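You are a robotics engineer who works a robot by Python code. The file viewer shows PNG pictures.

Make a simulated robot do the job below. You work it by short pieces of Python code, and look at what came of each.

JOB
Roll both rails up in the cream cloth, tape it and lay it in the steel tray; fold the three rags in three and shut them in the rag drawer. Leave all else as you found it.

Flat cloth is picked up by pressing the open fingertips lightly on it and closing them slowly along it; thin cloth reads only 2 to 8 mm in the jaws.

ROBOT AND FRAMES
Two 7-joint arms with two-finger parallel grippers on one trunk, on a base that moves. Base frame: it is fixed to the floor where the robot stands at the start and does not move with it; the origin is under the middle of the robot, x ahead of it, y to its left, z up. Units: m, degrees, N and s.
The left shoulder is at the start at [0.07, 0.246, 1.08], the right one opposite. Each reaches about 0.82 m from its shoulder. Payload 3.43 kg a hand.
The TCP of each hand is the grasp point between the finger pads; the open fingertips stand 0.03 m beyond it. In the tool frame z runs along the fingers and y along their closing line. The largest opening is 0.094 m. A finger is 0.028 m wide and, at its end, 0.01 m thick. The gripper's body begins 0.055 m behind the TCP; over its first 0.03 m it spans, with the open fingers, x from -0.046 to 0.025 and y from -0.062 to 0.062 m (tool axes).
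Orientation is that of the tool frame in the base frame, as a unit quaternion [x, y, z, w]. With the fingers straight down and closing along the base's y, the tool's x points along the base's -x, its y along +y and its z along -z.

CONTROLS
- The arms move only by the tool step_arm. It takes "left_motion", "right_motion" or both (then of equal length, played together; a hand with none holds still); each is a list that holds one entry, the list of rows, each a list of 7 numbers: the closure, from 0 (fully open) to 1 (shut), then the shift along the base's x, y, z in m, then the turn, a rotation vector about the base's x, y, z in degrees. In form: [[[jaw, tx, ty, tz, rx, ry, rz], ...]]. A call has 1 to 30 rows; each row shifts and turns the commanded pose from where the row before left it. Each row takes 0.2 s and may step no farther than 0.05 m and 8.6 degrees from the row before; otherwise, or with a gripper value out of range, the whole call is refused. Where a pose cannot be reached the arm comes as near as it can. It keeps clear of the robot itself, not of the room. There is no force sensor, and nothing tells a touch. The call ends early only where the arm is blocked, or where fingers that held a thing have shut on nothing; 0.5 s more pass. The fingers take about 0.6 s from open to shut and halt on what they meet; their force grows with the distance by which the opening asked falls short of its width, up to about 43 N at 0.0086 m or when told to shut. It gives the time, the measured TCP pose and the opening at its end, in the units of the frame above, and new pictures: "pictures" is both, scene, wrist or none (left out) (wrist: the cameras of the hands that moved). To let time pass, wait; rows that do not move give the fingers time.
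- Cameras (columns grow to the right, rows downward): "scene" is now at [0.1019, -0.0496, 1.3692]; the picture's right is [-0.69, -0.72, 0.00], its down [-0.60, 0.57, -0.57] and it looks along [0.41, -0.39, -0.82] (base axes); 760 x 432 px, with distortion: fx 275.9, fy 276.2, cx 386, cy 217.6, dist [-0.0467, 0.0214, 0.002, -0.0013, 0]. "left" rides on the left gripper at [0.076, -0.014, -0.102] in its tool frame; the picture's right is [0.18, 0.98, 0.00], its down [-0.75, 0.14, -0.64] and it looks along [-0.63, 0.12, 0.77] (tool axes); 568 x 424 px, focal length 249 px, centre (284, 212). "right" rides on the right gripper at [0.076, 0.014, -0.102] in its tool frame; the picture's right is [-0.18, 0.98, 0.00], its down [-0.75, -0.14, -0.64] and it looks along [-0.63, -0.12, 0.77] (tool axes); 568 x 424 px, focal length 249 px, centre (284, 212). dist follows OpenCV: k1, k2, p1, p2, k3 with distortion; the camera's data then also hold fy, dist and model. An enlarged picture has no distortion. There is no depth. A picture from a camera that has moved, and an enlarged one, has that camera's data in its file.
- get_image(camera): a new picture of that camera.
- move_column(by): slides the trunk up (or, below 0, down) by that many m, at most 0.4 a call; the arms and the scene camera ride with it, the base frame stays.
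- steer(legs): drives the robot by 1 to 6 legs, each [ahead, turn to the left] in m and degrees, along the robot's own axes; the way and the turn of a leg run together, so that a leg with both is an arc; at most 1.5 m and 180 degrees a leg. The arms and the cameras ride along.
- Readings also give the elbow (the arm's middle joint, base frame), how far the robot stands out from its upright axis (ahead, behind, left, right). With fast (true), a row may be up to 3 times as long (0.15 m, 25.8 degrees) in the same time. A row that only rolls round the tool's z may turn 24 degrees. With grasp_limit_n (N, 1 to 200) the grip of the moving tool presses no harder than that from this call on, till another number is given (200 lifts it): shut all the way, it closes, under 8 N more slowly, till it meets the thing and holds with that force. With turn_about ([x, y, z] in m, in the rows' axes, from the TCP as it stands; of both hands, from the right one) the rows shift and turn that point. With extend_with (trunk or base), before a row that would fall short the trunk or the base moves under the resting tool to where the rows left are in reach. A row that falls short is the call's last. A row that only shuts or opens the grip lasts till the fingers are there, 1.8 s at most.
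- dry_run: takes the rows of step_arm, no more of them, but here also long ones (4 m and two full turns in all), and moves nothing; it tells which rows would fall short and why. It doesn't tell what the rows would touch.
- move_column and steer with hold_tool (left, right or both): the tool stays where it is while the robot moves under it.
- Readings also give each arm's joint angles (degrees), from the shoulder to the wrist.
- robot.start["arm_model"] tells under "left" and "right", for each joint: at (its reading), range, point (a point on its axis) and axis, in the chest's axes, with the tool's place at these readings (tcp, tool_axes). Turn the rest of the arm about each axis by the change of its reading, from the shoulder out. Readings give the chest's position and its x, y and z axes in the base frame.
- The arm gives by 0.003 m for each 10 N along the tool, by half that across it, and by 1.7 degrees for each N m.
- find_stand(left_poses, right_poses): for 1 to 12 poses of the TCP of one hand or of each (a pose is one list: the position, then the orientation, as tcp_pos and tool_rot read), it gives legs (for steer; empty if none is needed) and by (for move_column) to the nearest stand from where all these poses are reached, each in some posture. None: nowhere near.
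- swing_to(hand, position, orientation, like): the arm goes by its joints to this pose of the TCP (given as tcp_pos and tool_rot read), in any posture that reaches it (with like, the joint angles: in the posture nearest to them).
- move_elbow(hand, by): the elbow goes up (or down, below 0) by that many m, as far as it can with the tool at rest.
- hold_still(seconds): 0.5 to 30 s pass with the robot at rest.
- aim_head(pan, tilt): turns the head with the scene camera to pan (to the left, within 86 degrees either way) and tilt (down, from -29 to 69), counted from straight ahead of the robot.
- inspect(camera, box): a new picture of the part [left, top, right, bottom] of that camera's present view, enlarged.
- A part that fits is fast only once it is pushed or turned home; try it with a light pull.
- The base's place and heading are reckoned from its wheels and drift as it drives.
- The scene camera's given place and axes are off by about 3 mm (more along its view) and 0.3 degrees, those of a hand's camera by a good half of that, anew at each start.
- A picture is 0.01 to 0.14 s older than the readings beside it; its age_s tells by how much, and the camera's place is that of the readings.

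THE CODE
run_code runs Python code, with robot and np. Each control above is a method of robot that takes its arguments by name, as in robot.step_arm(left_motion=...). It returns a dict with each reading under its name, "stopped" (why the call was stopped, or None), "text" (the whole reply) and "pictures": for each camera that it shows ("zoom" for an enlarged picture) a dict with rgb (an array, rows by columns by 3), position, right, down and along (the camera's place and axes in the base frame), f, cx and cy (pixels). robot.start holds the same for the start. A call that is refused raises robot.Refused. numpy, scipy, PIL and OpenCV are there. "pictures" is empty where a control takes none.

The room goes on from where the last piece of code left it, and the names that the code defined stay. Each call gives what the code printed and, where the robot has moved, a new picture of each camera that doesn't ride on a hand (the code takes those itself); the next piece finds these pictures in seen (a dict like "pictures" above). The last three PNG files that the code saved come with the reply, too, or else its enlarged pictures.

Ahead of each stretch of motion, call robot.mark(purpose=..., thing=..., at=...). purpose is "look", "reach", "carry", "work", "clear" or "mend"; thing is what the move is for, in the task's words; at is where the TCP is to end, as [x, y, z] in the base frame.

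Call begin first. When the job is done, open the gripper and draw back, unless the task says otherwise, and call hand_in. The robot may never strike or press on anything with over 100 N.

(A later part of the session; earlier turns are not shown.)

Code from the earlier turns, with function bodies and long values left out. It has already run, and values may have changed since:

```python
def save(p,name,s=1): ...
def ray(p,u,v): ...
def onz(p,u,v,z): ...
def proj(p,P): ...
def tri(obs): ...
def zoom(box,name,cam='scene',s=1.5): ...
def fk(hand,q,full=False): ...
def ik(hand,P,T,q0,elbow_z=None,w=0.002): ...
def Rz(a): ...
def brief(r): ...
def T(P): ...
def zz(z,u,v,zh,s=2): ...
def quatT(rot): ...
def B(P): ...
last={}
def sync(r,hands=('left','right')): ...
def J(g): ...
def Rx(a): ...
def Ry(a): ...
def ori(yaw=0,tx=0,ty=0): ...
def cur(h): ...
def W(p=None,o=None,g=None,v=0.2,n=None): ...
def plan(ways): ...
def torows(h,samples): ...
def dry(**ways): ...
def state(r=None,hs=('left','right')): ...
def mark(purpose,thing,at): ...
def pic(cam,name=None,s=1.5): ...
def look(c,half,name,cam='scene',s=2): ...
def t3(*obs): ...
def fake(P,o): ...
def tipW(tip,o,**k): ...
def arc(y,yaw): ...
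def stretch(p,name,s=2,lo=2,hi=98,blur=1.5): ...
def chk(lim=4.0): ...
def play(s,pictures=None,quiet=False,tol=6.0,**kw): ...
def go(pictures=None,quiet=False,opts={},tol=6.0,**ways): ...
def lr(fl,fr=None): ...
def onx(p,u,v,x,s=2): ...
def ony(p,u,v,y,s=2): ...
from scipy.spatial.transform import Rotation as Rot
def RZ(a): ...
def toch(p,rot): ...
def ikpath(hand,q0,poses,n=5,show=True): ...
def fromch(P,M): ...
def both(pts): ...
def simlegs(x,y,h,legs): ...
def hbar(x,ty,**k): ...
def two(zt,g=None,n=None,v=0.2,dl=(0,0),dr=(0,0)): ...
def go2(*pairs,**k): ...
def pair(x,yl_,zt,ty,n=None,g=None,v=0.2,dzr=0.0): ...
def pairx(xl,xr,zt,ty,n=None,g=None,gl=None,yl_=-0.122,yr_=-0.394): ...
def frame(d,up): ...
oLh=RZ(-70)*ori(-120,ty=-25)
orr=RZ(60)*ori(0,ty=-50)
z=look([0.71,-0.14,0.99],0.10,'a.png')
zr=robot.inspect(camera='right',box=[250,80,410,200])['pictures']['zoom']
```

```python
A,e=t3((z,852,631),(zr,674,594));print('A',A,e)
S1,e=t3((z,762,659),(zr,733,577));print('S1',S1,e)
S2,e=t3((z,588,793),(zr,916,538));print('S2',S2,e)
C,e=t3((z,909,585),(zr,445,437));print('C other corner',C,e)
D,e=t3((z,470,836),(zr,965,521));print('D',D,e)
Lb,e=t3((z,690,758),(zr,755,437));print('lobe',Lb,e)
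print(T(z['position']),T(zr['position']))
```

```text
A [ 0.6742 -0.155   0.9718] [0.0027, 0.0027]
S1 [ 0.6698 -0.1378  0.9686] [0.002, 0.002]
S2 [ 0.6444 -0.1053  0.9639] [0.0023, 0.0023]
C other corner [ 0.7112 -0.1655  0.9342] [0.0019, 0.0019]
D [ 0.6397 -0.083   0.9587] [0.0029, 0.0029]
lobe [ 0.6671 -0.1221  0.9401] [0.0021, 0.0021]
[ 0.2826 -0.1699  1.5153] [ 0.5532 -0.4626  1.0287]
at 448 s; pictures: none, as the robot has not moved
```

```python
d=np.array([-0.17,0.97,-0.15]);d/=np.linalg.norm(d);up=np.array([0.05,0.15,1.]);up/=np.linalg.norm(up)
oA=frame(d,up); tipA=A+0.021*d+0.012*up; print(tipA)
q0=[45.2, 77.0, 121.8, 124.3, -72.7, -44.7, -15.4]
q=ikpath('right',q0,[(np.array([0.64,-0.34,1.0]),orr),(tipA-0.06*d,oA),(tipA,oA)],n=3)
print([ (j['range']) for j in robot.start['arm_model']['right']['joints']] if 'joints' in robot.start['arm_model']['right'] else robot.start['arm_model']['right'].keys())
print(dry(right=[tipW(tipA-0.06*d,oA,g=0.032),tipW(tipA,oA)]))
```

```text
[ 0.6712 -0.1328  0.9805]
[ 0.654 -0.29   0.997] [ 40.  64. 127. 112. -53. -51. -39.] 0.0 [ 0.18 -0.49 -0.1 ]
[ 0.668 -0.241  0.993] [ 39.  48. 129.  96. -38. -65. -52.] 0.0 [ 0.22 -0.44 -0.15]
[ 0.681 -0.191  0.99 ] [ 43.  30. 129.  74. -24. -84. -60.] 0.0 [ 0.26 -0.37 -0.18]
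[ 0.678 -0.172  0.987] [ 43.  29. 128.  75. -27. -82. -61.] 0.0 [ 0.26 -0.36 -0.18]
[ 0.675 -0.152  0.984] [ 43.  27. 127.  75. -29. -79. -61.] 0.0 [ 0.27 -0.36 -0.19]
[ 0.671 -0.133  0.981] [ 43.  25. 126.  75. -31. -77. -62.] 0.0 [ 0.27 -0.35 -0.19]
dict_keys(['at', 'range', 'point', 'axis', 'slides', 'tcp', 'tool_axes'])
dry 8 rows: every row is in reach
None
at 448 s; pictures: scene
```

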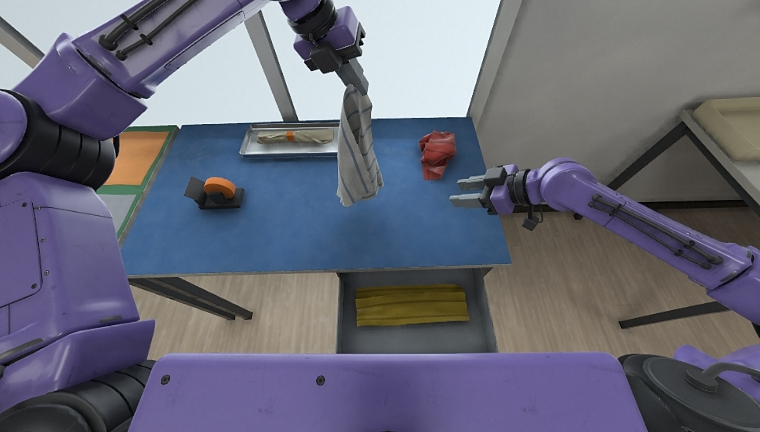

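```python
mark('reach','white rag',tipA-0.03*d)
r=go(right=[tipW(tipA-0.085*d,oA,g=0.032),tipW(tipA-0.04*d,oA,v=0.1)],pictures='wrist')
z=look([0.70,-0.15,0.99],0.10,'a.png')
zr=robot.inspect(camera='right',box=[200,70,400,220])['pictures']['zoom']; save(zr,'b.png',2)
```

```text
t=450.6 right at [ 0.683  -0.201   0.9915] err [-0.1838 -0.0252  0.4499] mm 0.3deg gap 0.033 q [47.0, 31.3, 121.0, 75.3, -21.5, -78.0, -64.6] el [ 0.4249 -0.5496  1.065 ] chest z 1.2312
at 451 s; pictures: scene, a.png, b.png
```

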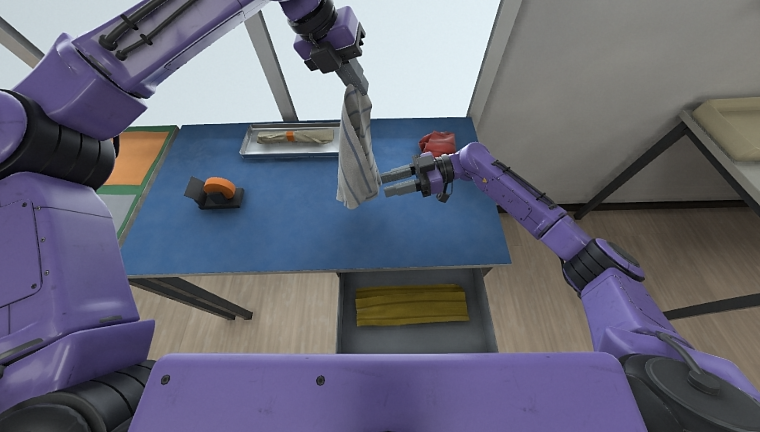

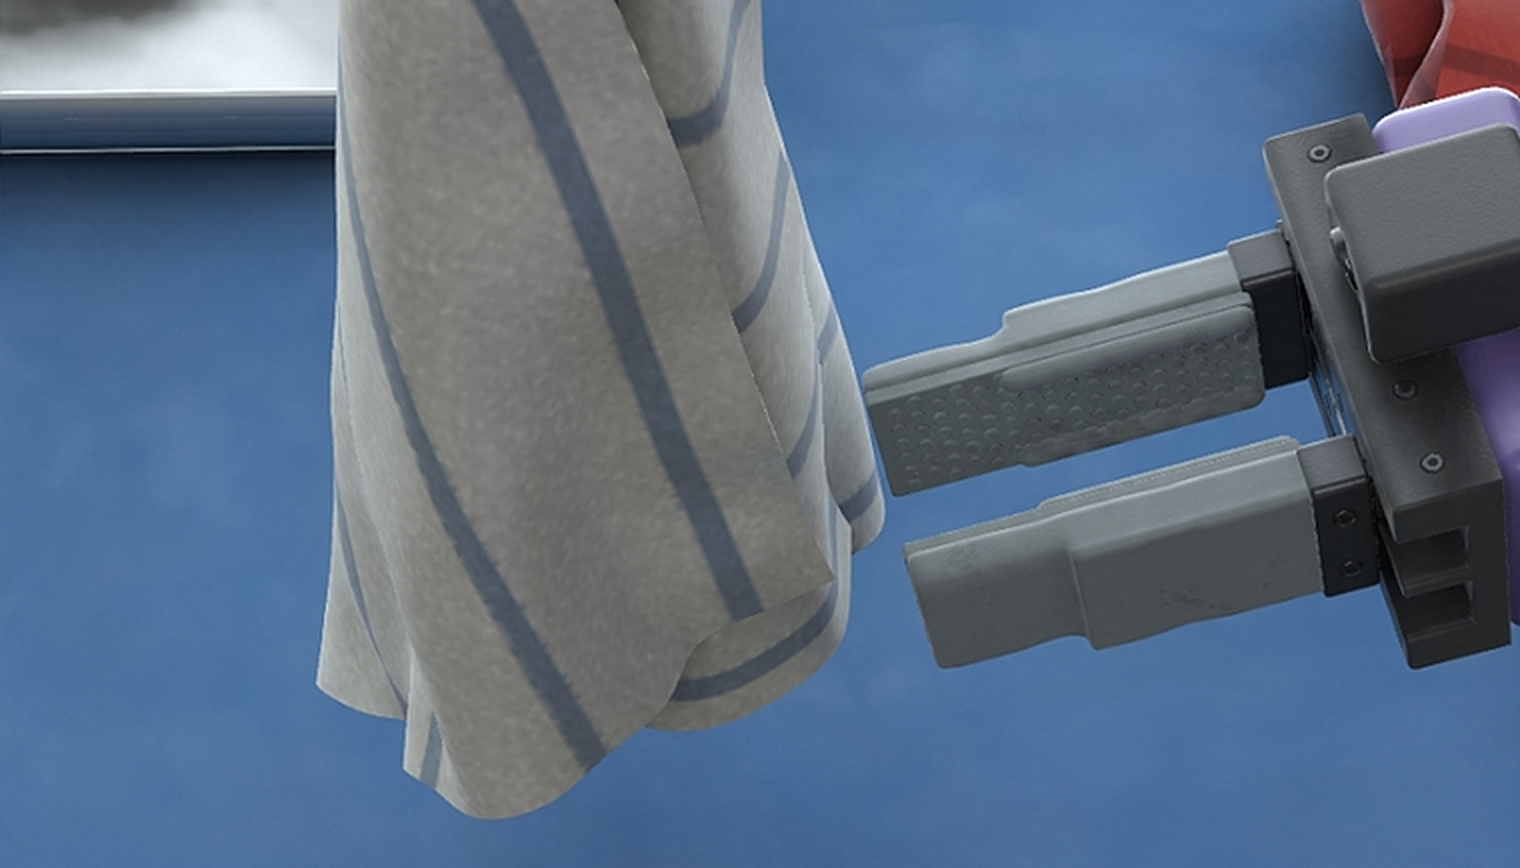

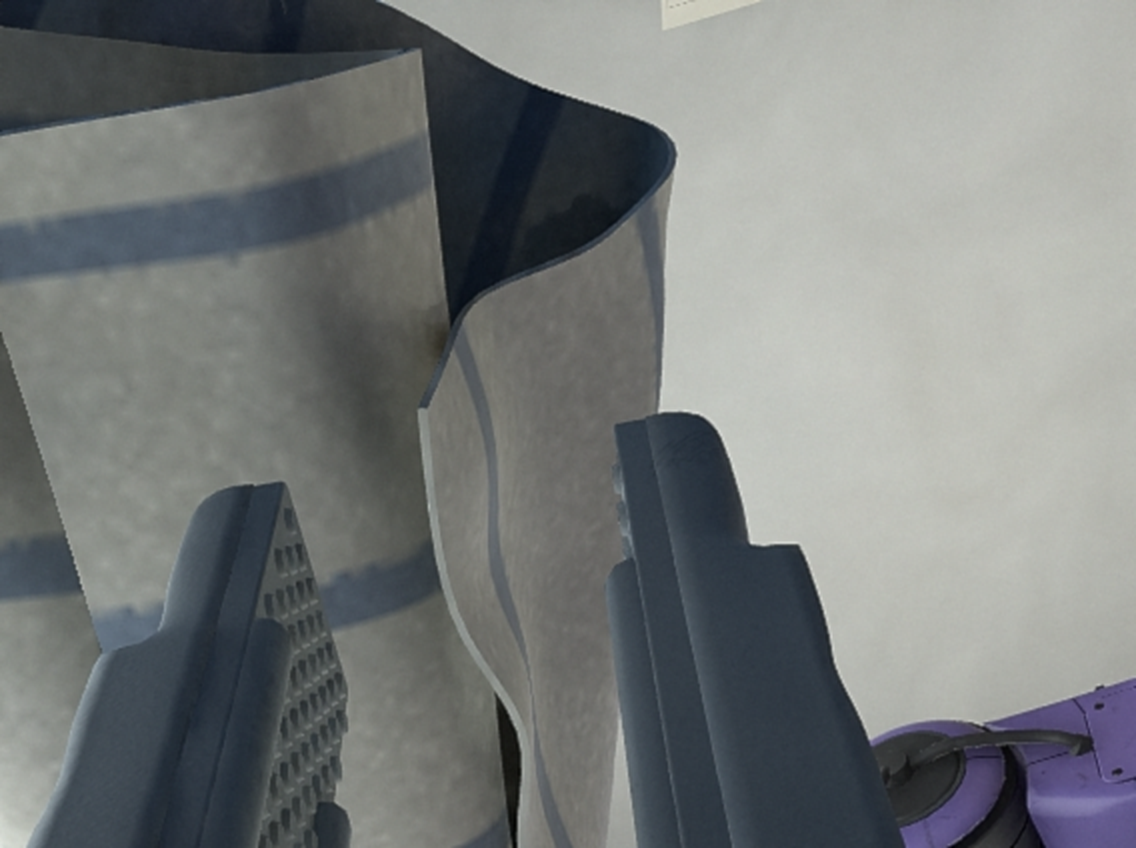

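```python
A2,e=t3((z,833,579),(zr,424,408));print('A',A2,e)
S1,e=t3((z,745,616),(zr,460,322));print('S1',S1,e)
C2,e=t3((z,852,527),(zr,0,135));print('C~',C2,e)
tipc=tipA-0.04*d
for P in (A2,S1): print(oA.inv().apply(P-tipc))
```

```text
A [ 0.6769 -0.162   0.9696] [0.0029, 0.0029]
S1 [ 0.6703 -0.1448  0.966 ] [0.002, 0.002]
C~ [ 0.7108 -0.1652  0.935 ] [0.0002, 0.0002]
[ 0.0152 -0.0017  0.0122]
[0.0162 0.0018 0.0306]
at 451 s; pictures: none, as the robot has not moved
```

```python
tipA=tipc+0.034*d+oA.apply([0.002,0,0])
mark('reach','white rag',tipA-0.03*d)
r=go(right=[tipW(tipA,oA,g=0.024,n=3),tipW(tipA,oA,g=0.0,n=4)],pictures='wrist',opts=dict(grasp_limit_n=35))
z=look([0.70,-0.15,0.99],0.10,'a.png')
zr=robot.inspect(camera='right',box=[200,70,400,220])['pictures']['zoom']; save(zr,'b.png',2)
```

```text
t=453.4 right at [ 0.677  -0.1688  0.985 ] err [-0.2694 -0.6968  1.0413] mm 0.3deg gap 0.0019 q [46.1, 27.6, 120.6, 75.2, -25.4, -74.4, -64.8] el [ 0.4281 -0.532   1.056 ] chest z 1.2315
at 454 s; pictures: scene, a.png, b.png
```

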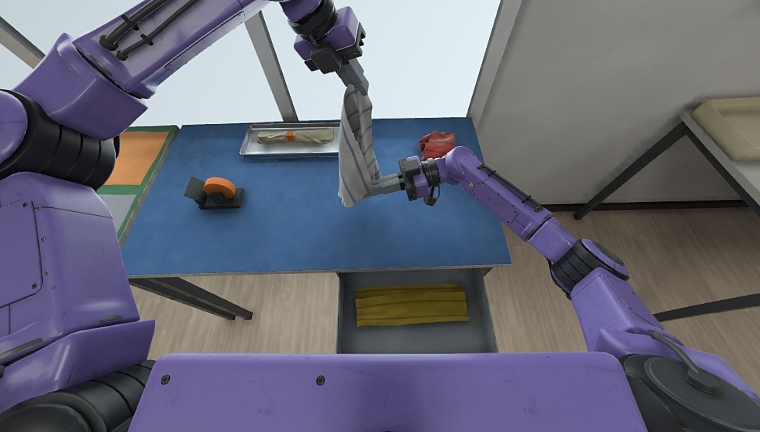

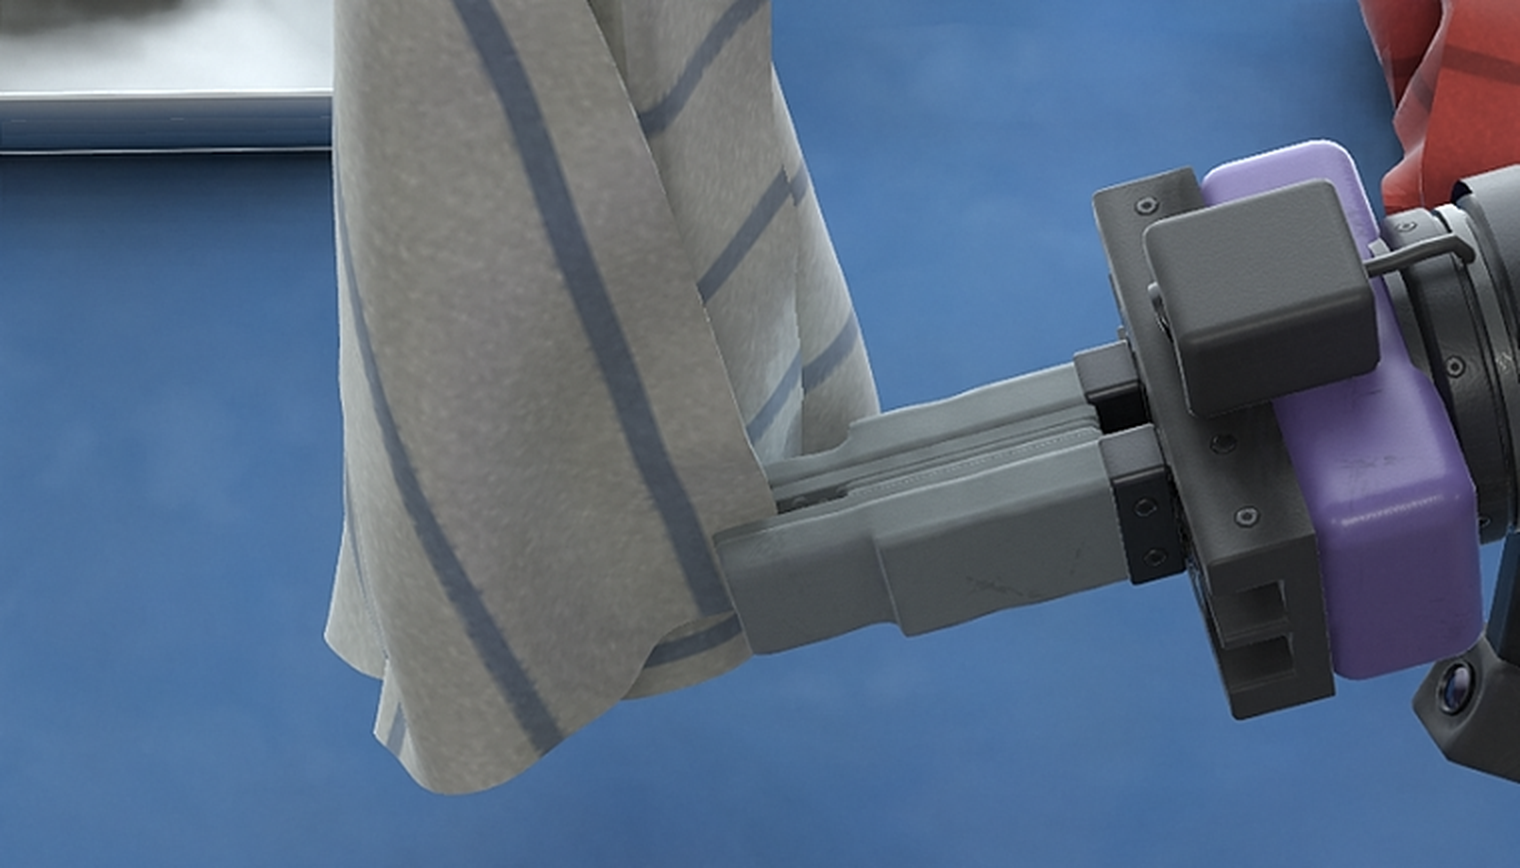

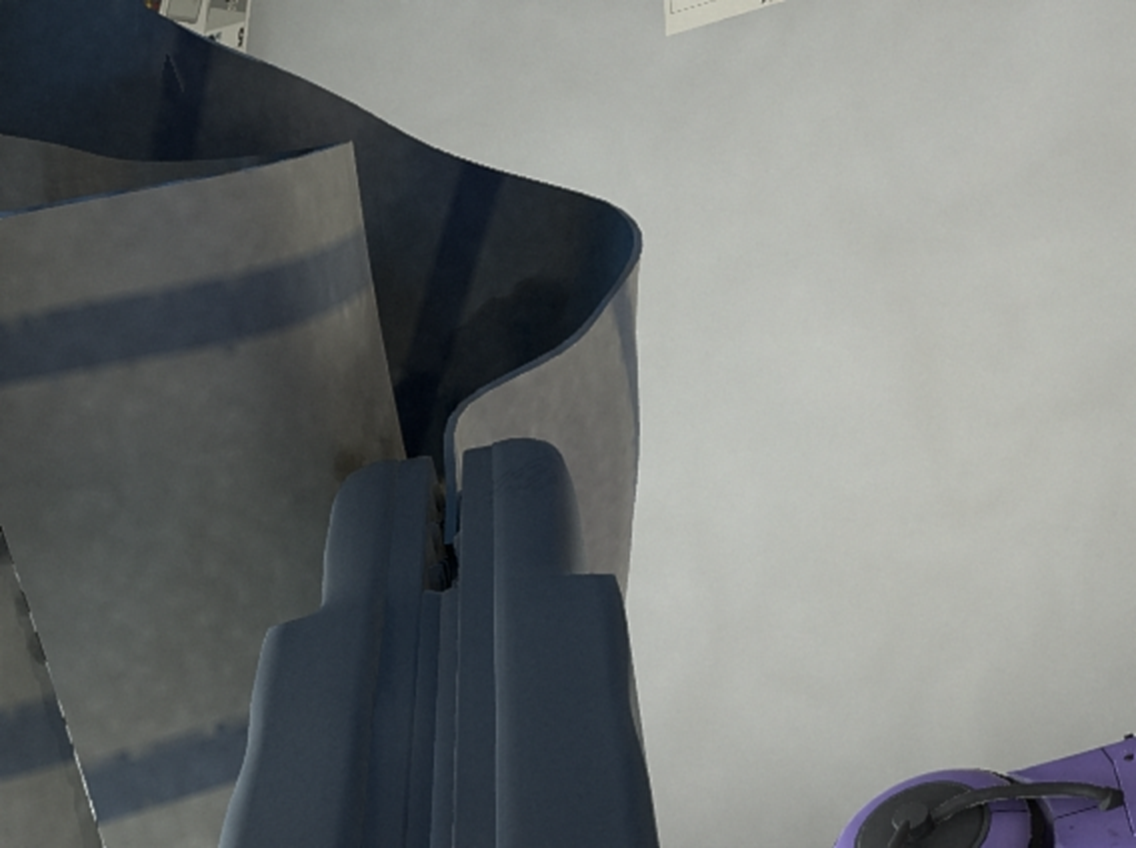

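```python
ql=[106.8, 30.7, 94.3, 81.3, -41.3, -96.6, -106.0]; qr=[46.1, 27.6, 120.6, 75.2, -25.4, -74.4, -64.8]
yl,yr,sk=-0.12,-0.38,0.0
def seq(y,yaw): return [(np.array([x,y,zt]),ori(yaw,ty=ty)) for x,zt,ty in pts]
pts=[(0.52,1.13,5),(0.495,0.97,10),(0.37,0.86,25),(0.405,0.872,20),(0.455,0.845,10),(0.50,0.813,0),(0.507,0.761,-10),(0.415,0.716,-20)]
print('left');ikpath('left',ql,[(np.array([0.74,-0.14,1.2]),oLh)]+seq(yl,-90),n=2)
print('right');ikpath('right',qr,[(tipA,oA)]+seq(yr,90),n=2)
print(robot.start['arm_model']['left']['range'],robot.start['arm_model']['right']['range'])
dry(**both([(0.52,1.13,5,None)]))
```

```text
left
[ 0.63  -0.13   1.165] [126.  33.  75. 106. -36. -93. -42.] 0.0 [0.28 0.38 0.15]
[ 0.52 -0.12  1.13] [143.  27.  60. 118. -18. -87.   7.] 0.0 [0.25 0.36 0.2 ]
[ 0.508 -0.12   1.05 ] [134.  25.  56. 122. -30. -75.   6.] 0.0 [0.28 0.35 0.18]
[ 0.495 -0.12   0.97 ] [125.  21.  51. 123. -42. -65.   7.] 0.0 [0.31 0.33 0.14]
[ 0.432 -0.12   0.915] [117.  18.  48. 126. -47. -57.   8.] 0.0 [0.33 0.31 0.11]
[ 0.37 -0.12  0.86] [106.  13.  44. 125. -53. -50.  10.] 0.0 [0.35 0.29 0.06]
[ 0.388 -0.12   0.866] [108.  13.  45. 125. -53. -51.  10.] 0.0 [0.35 0.29 0.07]
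[ 0.405 -0.12   0.872] [110.  14.  45. 125. -54. -51.  10.] 0.0 [0.35 0.3  0.08]
[ 0.43  -0.12   0.858] [111.  12.  43. 123. -60. -49.  12.] 0.0 [0.35 0.29 0.08]
[ 0.455 -0.12   0.845] [111.  10.  41. 121. -66. -46.  15.] 0.0 [0.35 0.28 0.08]
[ 0.478 -0.12   0.829] [111.   7.  39. 119. -74. -43.  20.] 0.0 [0.35 0.26 0.08]
[ 0.5   -0.12   0.813] [109.   5.  37. 117. -83. -42.  27.] 0.0 [0.35 0.25 0.07]
[ 0.504 -0.12   0.787] [105.   3.  35. 116. -97. -43.  40.] 0.0 [0.36 0.24 0.05]
[ 0.507 -0.12   0.761] [  99.    1.   34.  114. -109.  -48.   51.] 0.0 [0.36 0.24 0.02]
[ 0.461 -0.12   0.738] [  91.   -1.   34.  117. -120.  -61.   70.] 0.0 [ 0.36  0.22 -0.02]
[ 0.415 -0.12   0.716] [  82.   -7.   31.  117. -124.  -76.   86.] 0.0 [ 0.35  0.2  -0.06]
right
[ 0.596 -0.259  1.055] [ 67.  55. 114. 112. -43. -87. -17.] 0.0 [ 0.25 -0.47 -0.06]
[ 0.52 -0.38  1.13] [ 104.   63.   97.  127.  -21. -130.   23.] 0.0 [ 0.22 -0.49  0.04]
[ 0.508 -0.38   1.05 ] [  92.   65.   95.  132.  -37. -121.   17.] 0.0 [ 0.22 -0.5   0.01]
[ 0.495 -0.38   0.97 ] [  81.   65.   91.  132.  -53. -111.   11.] 0.0 [ 0.22 -0.5  -0.02]
[ 0.432 -0.38   0.915] [  73.   68.   86.  136.  -60. -106.   10.] 0.0 [ 0.2  -0.5  -0.04]
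[ 0.37 -0.38  0.86] [  63.   67.   80.  136.  -68. -100.    8.] 0.0 [ 0.19 -0.5  -0.07]
[ 0.388 -0.38   0.866] [  65.   67.   81.  135.  -68. -100.    8.] 0.0 [ 0.19 -0.5  -0.06]
[ 0.405 -0.38   0.872] [  66.   67.   82.  135.  -68. -101.    8.] 0.0 [ 0.2  -0.5  -0.06]
[ 0.43  -0.38   0.858] [ 65.  66.  83. 133. -75. -98.   6.] 0.0 [ 0.2  -0.5  -0.06]
[ 0.455 -0.38   0.845] [ 64.  65.  83. 131. -81. -94.   5.] 0.0 [ 0.2  -0.5  -0.07]
[ 0.478 -0.38   0.829] [ 62.  64.  83. 128. -89. -90.   4.] 0.0 [ 0.21 -0.49 -0.08]
[ 0.5   -0.38   0.813] [ 60.  62.  83. 126. -97. -86.   3.] 0.0 [ 0.21 -0.49 -0.08]
[ 0.504 -0.38   0.787] [  57.   62.   81.  125. -109.  -81.    4.] 0.0 [ 0.2  -0.49 -0.09]
[ 0.507 -0.38   0.761] [  53.   61.   80.  123. -121.  -76.    7.] 0.0 [ 0.2  -0.48 -0.11]
[ 0.461 -0.38   0.738] [  45.   63.   76.  127. -140.  -74.   16.] 0.0 [ 0.18 -0.49 -0.12]
[ 0.415 -0.38   0.716] [  37.   63.   72.  128. -159.  -74.   27.] 0.0 [ 0.16 -0.49 -0.13]
[[-66.0, 170.0], [-23.0, 147.0], [-147.0, 147.0], [2.0, 144.0], [-164.0, 164.0], [-164.0, 164.0], [-172.0, 172.0]] [[-66.0, 170.0], [-23.0, 147.0], [-147.0, 147.0], [2.0, 144.0], [-164.0, 164.0], [-164.0, 164.0], [-172.0, 172.0]]
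dry 13 rows: every row is in reach
at 454 s; pictures: scene
```

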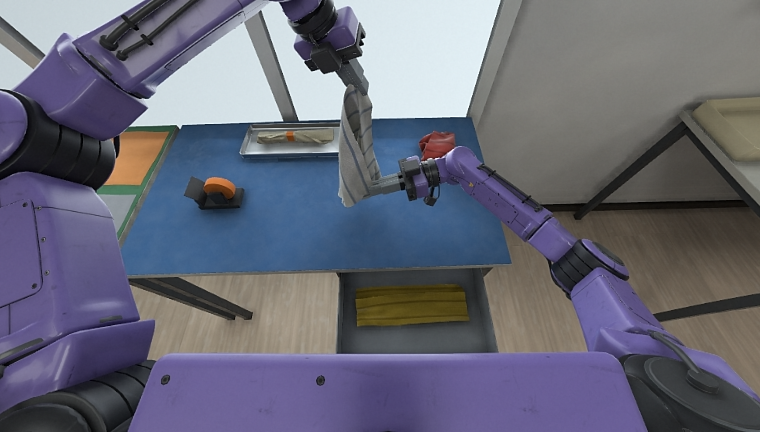

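```python
mark('carry','white rag',[0.52,-0.38,1.15])
r=go(pictures=None,**both([(0.52,1.12,5,15)]))
z=look([0.52,-0.25,1.0],0.22,'a.png')
pr=pic('right','b.png',1.5); pl=pic('left','c.png',1.5)
```

```text
t=457.1 left at [ 0.5225 -0.121   1.1504] err [-0.1204 -1.0093  0.5142] mm 0.3deg gap 0.0021 q [137.9, 29.0, 63.6, 118.6, -21.8, -88.4, 10.0] el [0.4353 0.1892 1.419 ] chest z 1.2307
t=457.1 right at [ 0.5215 -0.3807  1.1509] err [-1.1574 -0.7032  1.0142] mm 0.5deg gap 0.0019 q [103.9, 63.0, 96.0, 127.9, -23.1, -128.9, 22.0] el [ 0.373  -0.6639  1.272 ] chest z 1.2307
at 458 s; pictures: scene, a.png, b.png, c.png
```

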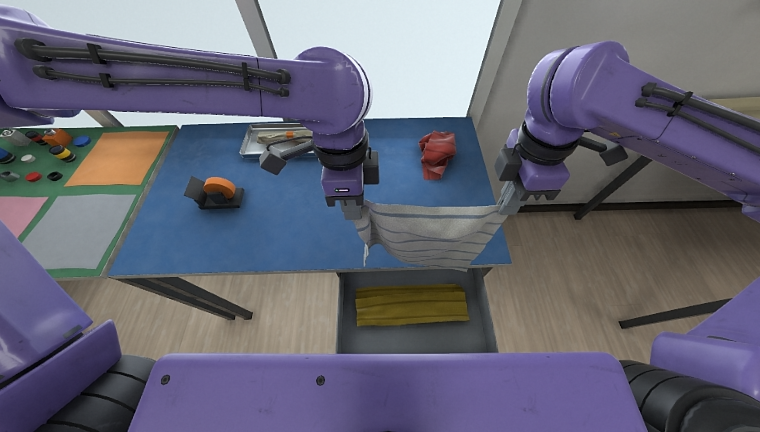

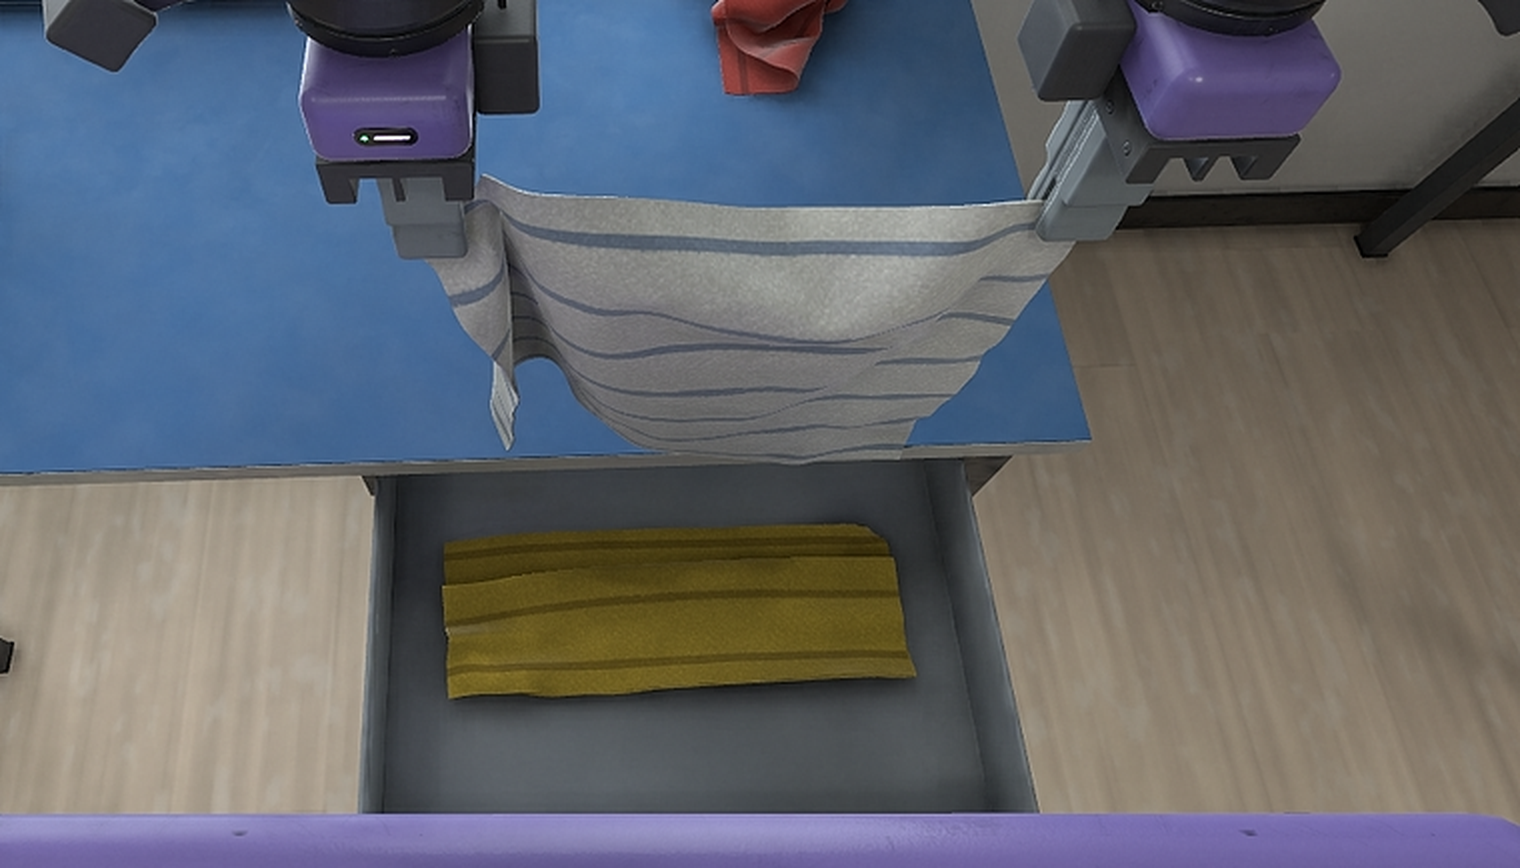

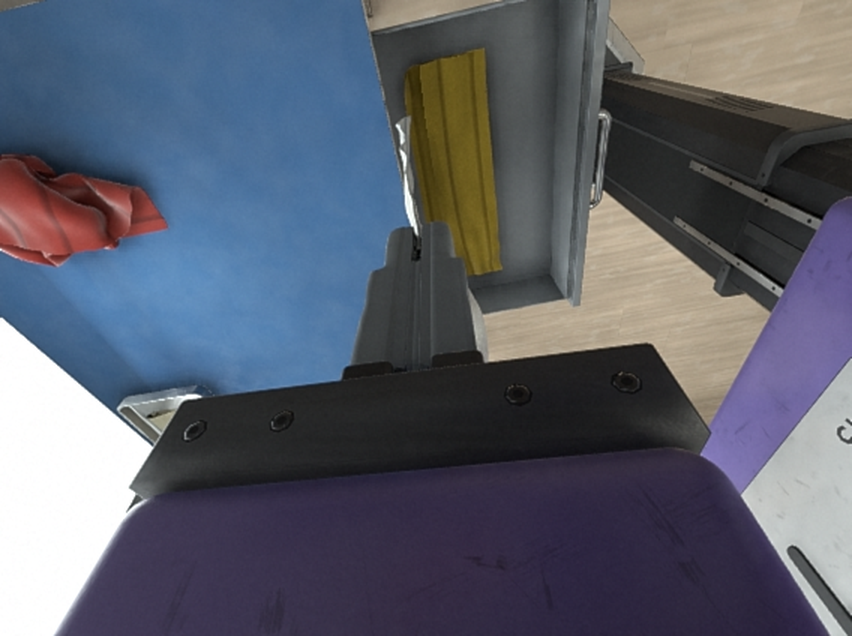

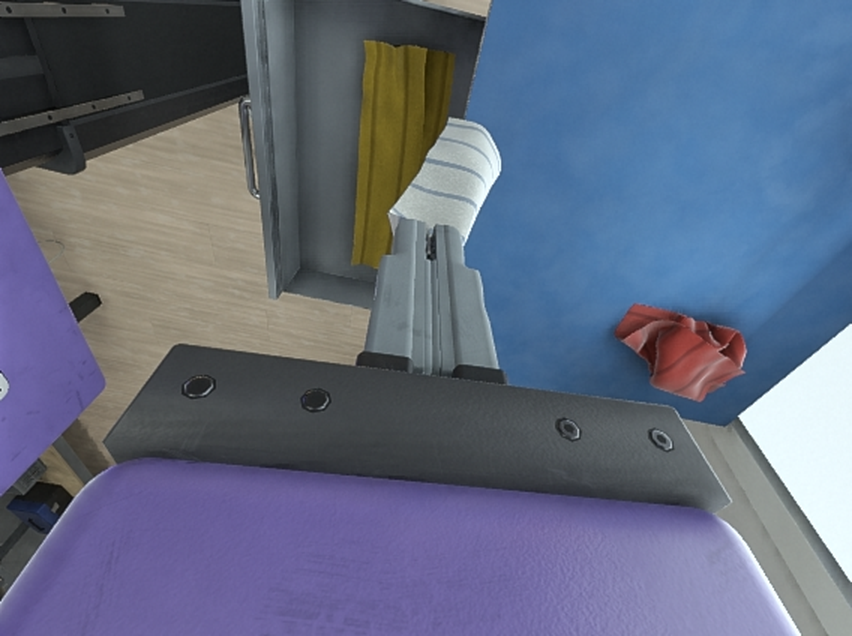

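```python
z=look([0.52,-0.16,1.07],0.08,'a.png')
zl=robot.inspect(camera='left',box=[210,60,370,180])['pictures']['zoom']; save(zl,'b.png',2)
zr=robot.inspect(camera='right',box=[200,60,360,180])['pictures']['zoom']; save(zr,'c.png',2)
```

```text
at 461 s; pictures: a.png, b.png, c.png
```

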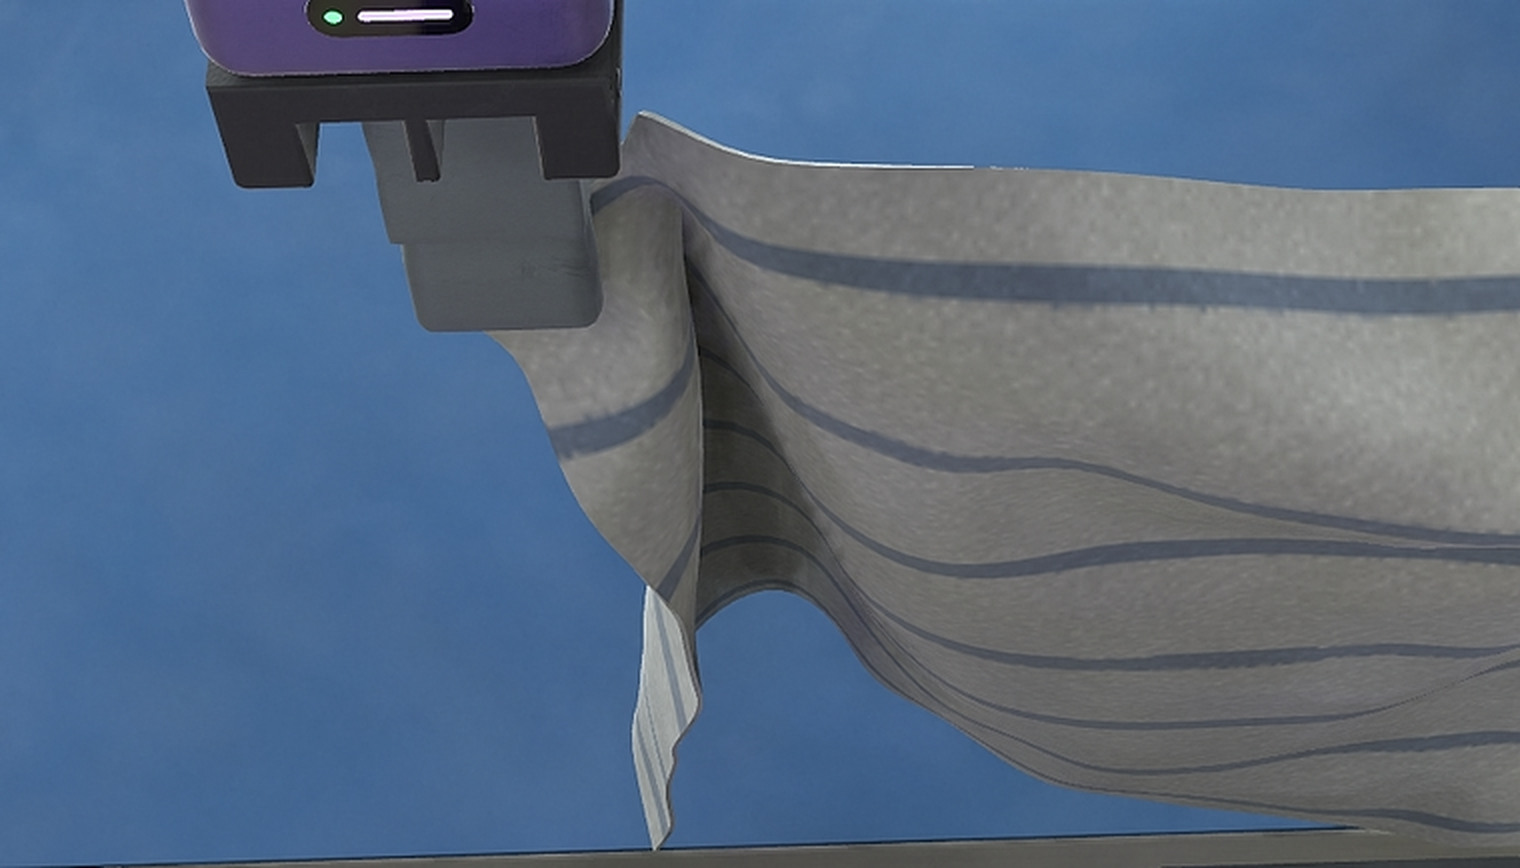

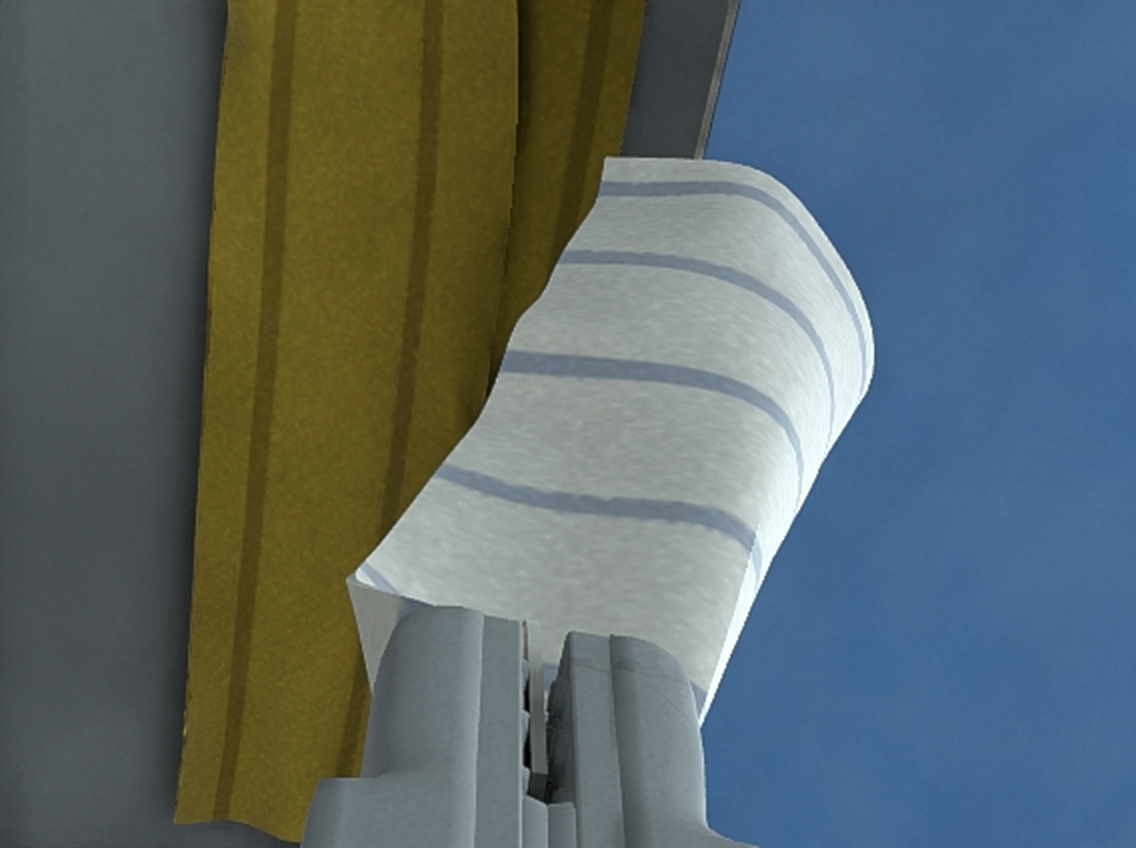

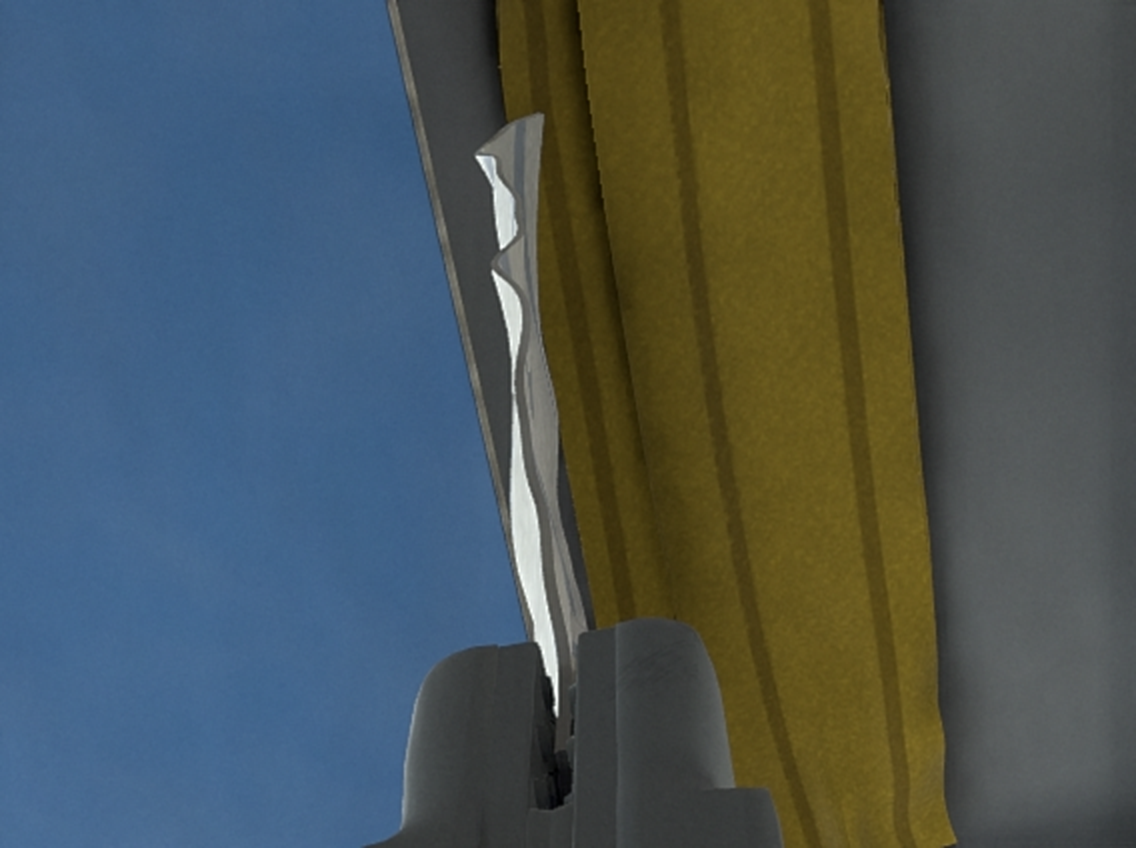

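```python
print('left bottom corner',t3((z,656,849),(zl,606,157)))
print('left kink',t3((z,648,586),(zl,348,580)))
z2=look([0.52,-0.33,0.98],0.13,'a.png')
print(T(last['left']['tcp_pos']) if False else '')
```

```text
left bottom corner (array([ 0.5165, -0.1281,  0.8561]), [0.0016, 0.0016])
left kink (array([ 0.4953, -0.1391,  1.0494]), [0.0009, 0.0009])
at 461 s; pictures: a.png
```

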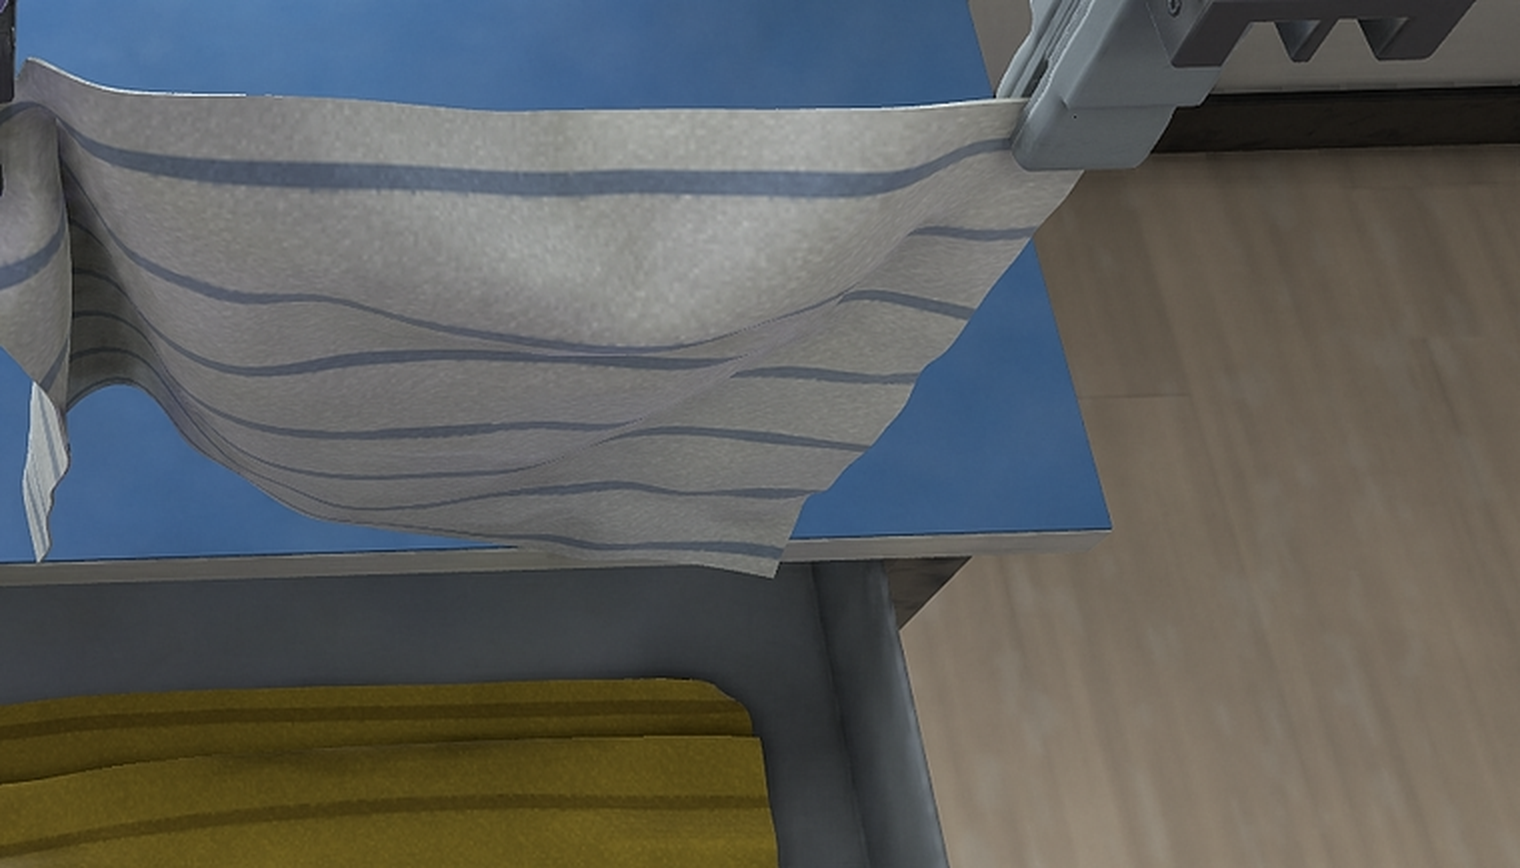

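```python
print('right bottom corner',t3((z2,775,577),(zr,541,113)))
def RX(a): return Rot.from_euler('x',a,degrees=True)
rl,rr=12,0
def both(pts):
    wl=[];wr=[]
    for p in pts:
        x,zt,ty,n=p[:4]; g=p[4] if len(p)>4 else None
        wl.append(tipW([x-sk,yl,zt],ori(-90,ty=ty)*Rot.from_euler('y',rl,degrees=True),n=n,g=g)); wr.append(tipW([x+sk,yr,zt],ori(90,ty=ty)*Rot.from_euler('y',rr,degrees=True),n=n,g=g))
    return dict(left=wl,right=wr)
o=ori(-90,ty=0)*Rot.from_euler('y',rl,degrees=True); print(o.apply([0,0,1]),o.apply([-1,0,0]))
```

```text
right bottom corner (array([ 0.5094, -0.3813,  0.8448]), [0.0016, 0.0016])
[-0.      0.2079 -0.9781] [ 0.     -0.9781 -0.2079]
at 461 s; pictures: none, as the robot has not moved
```

```python
yl,yr=-0.112,-0.385
mark('carry','white rag',[0.495,-0.385,1.12])
r=go(pictures=None,**both([(0.49,1.09,8,5)]))
z=look([0.50,-0.25,1.0],0.19,'a.png')
zl=robot.inspect(camera='left',box=[210,60,370,180])['pictures']['zoom']; save(zl,'b.png',2)
zr=robot.inspect(camera='right',box=[200,60,360,180])['pictures']['zoom']; save(zr,'c.png',2)
```

```text
t=462.9 left at [ 0.4941 -0.1193  1.1191] err [-0.0083 -1.1045  0.0411] mm 0.2deg gap 0.0021 q [137.7, 19.4, 61.6, 118.8, -18.0, -93.3, 15.7] el [0.4457 0.1433 1.429 ] chest z 1.2307
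t=462.9 right at [ 0.4941 -0.3852  1.1206] err [-0.0629 -0.1821  0.892 ] mm 0.2deg gap 0.0019 q [101.0, 67.0, 94.1, 133.4, -25.5, -125.6, 21.1] el [ 0.3571 -0.6737  1.26  ] chest z 1.2307
at 464 s; pictures: scene, a.png, b.png, c.png
```

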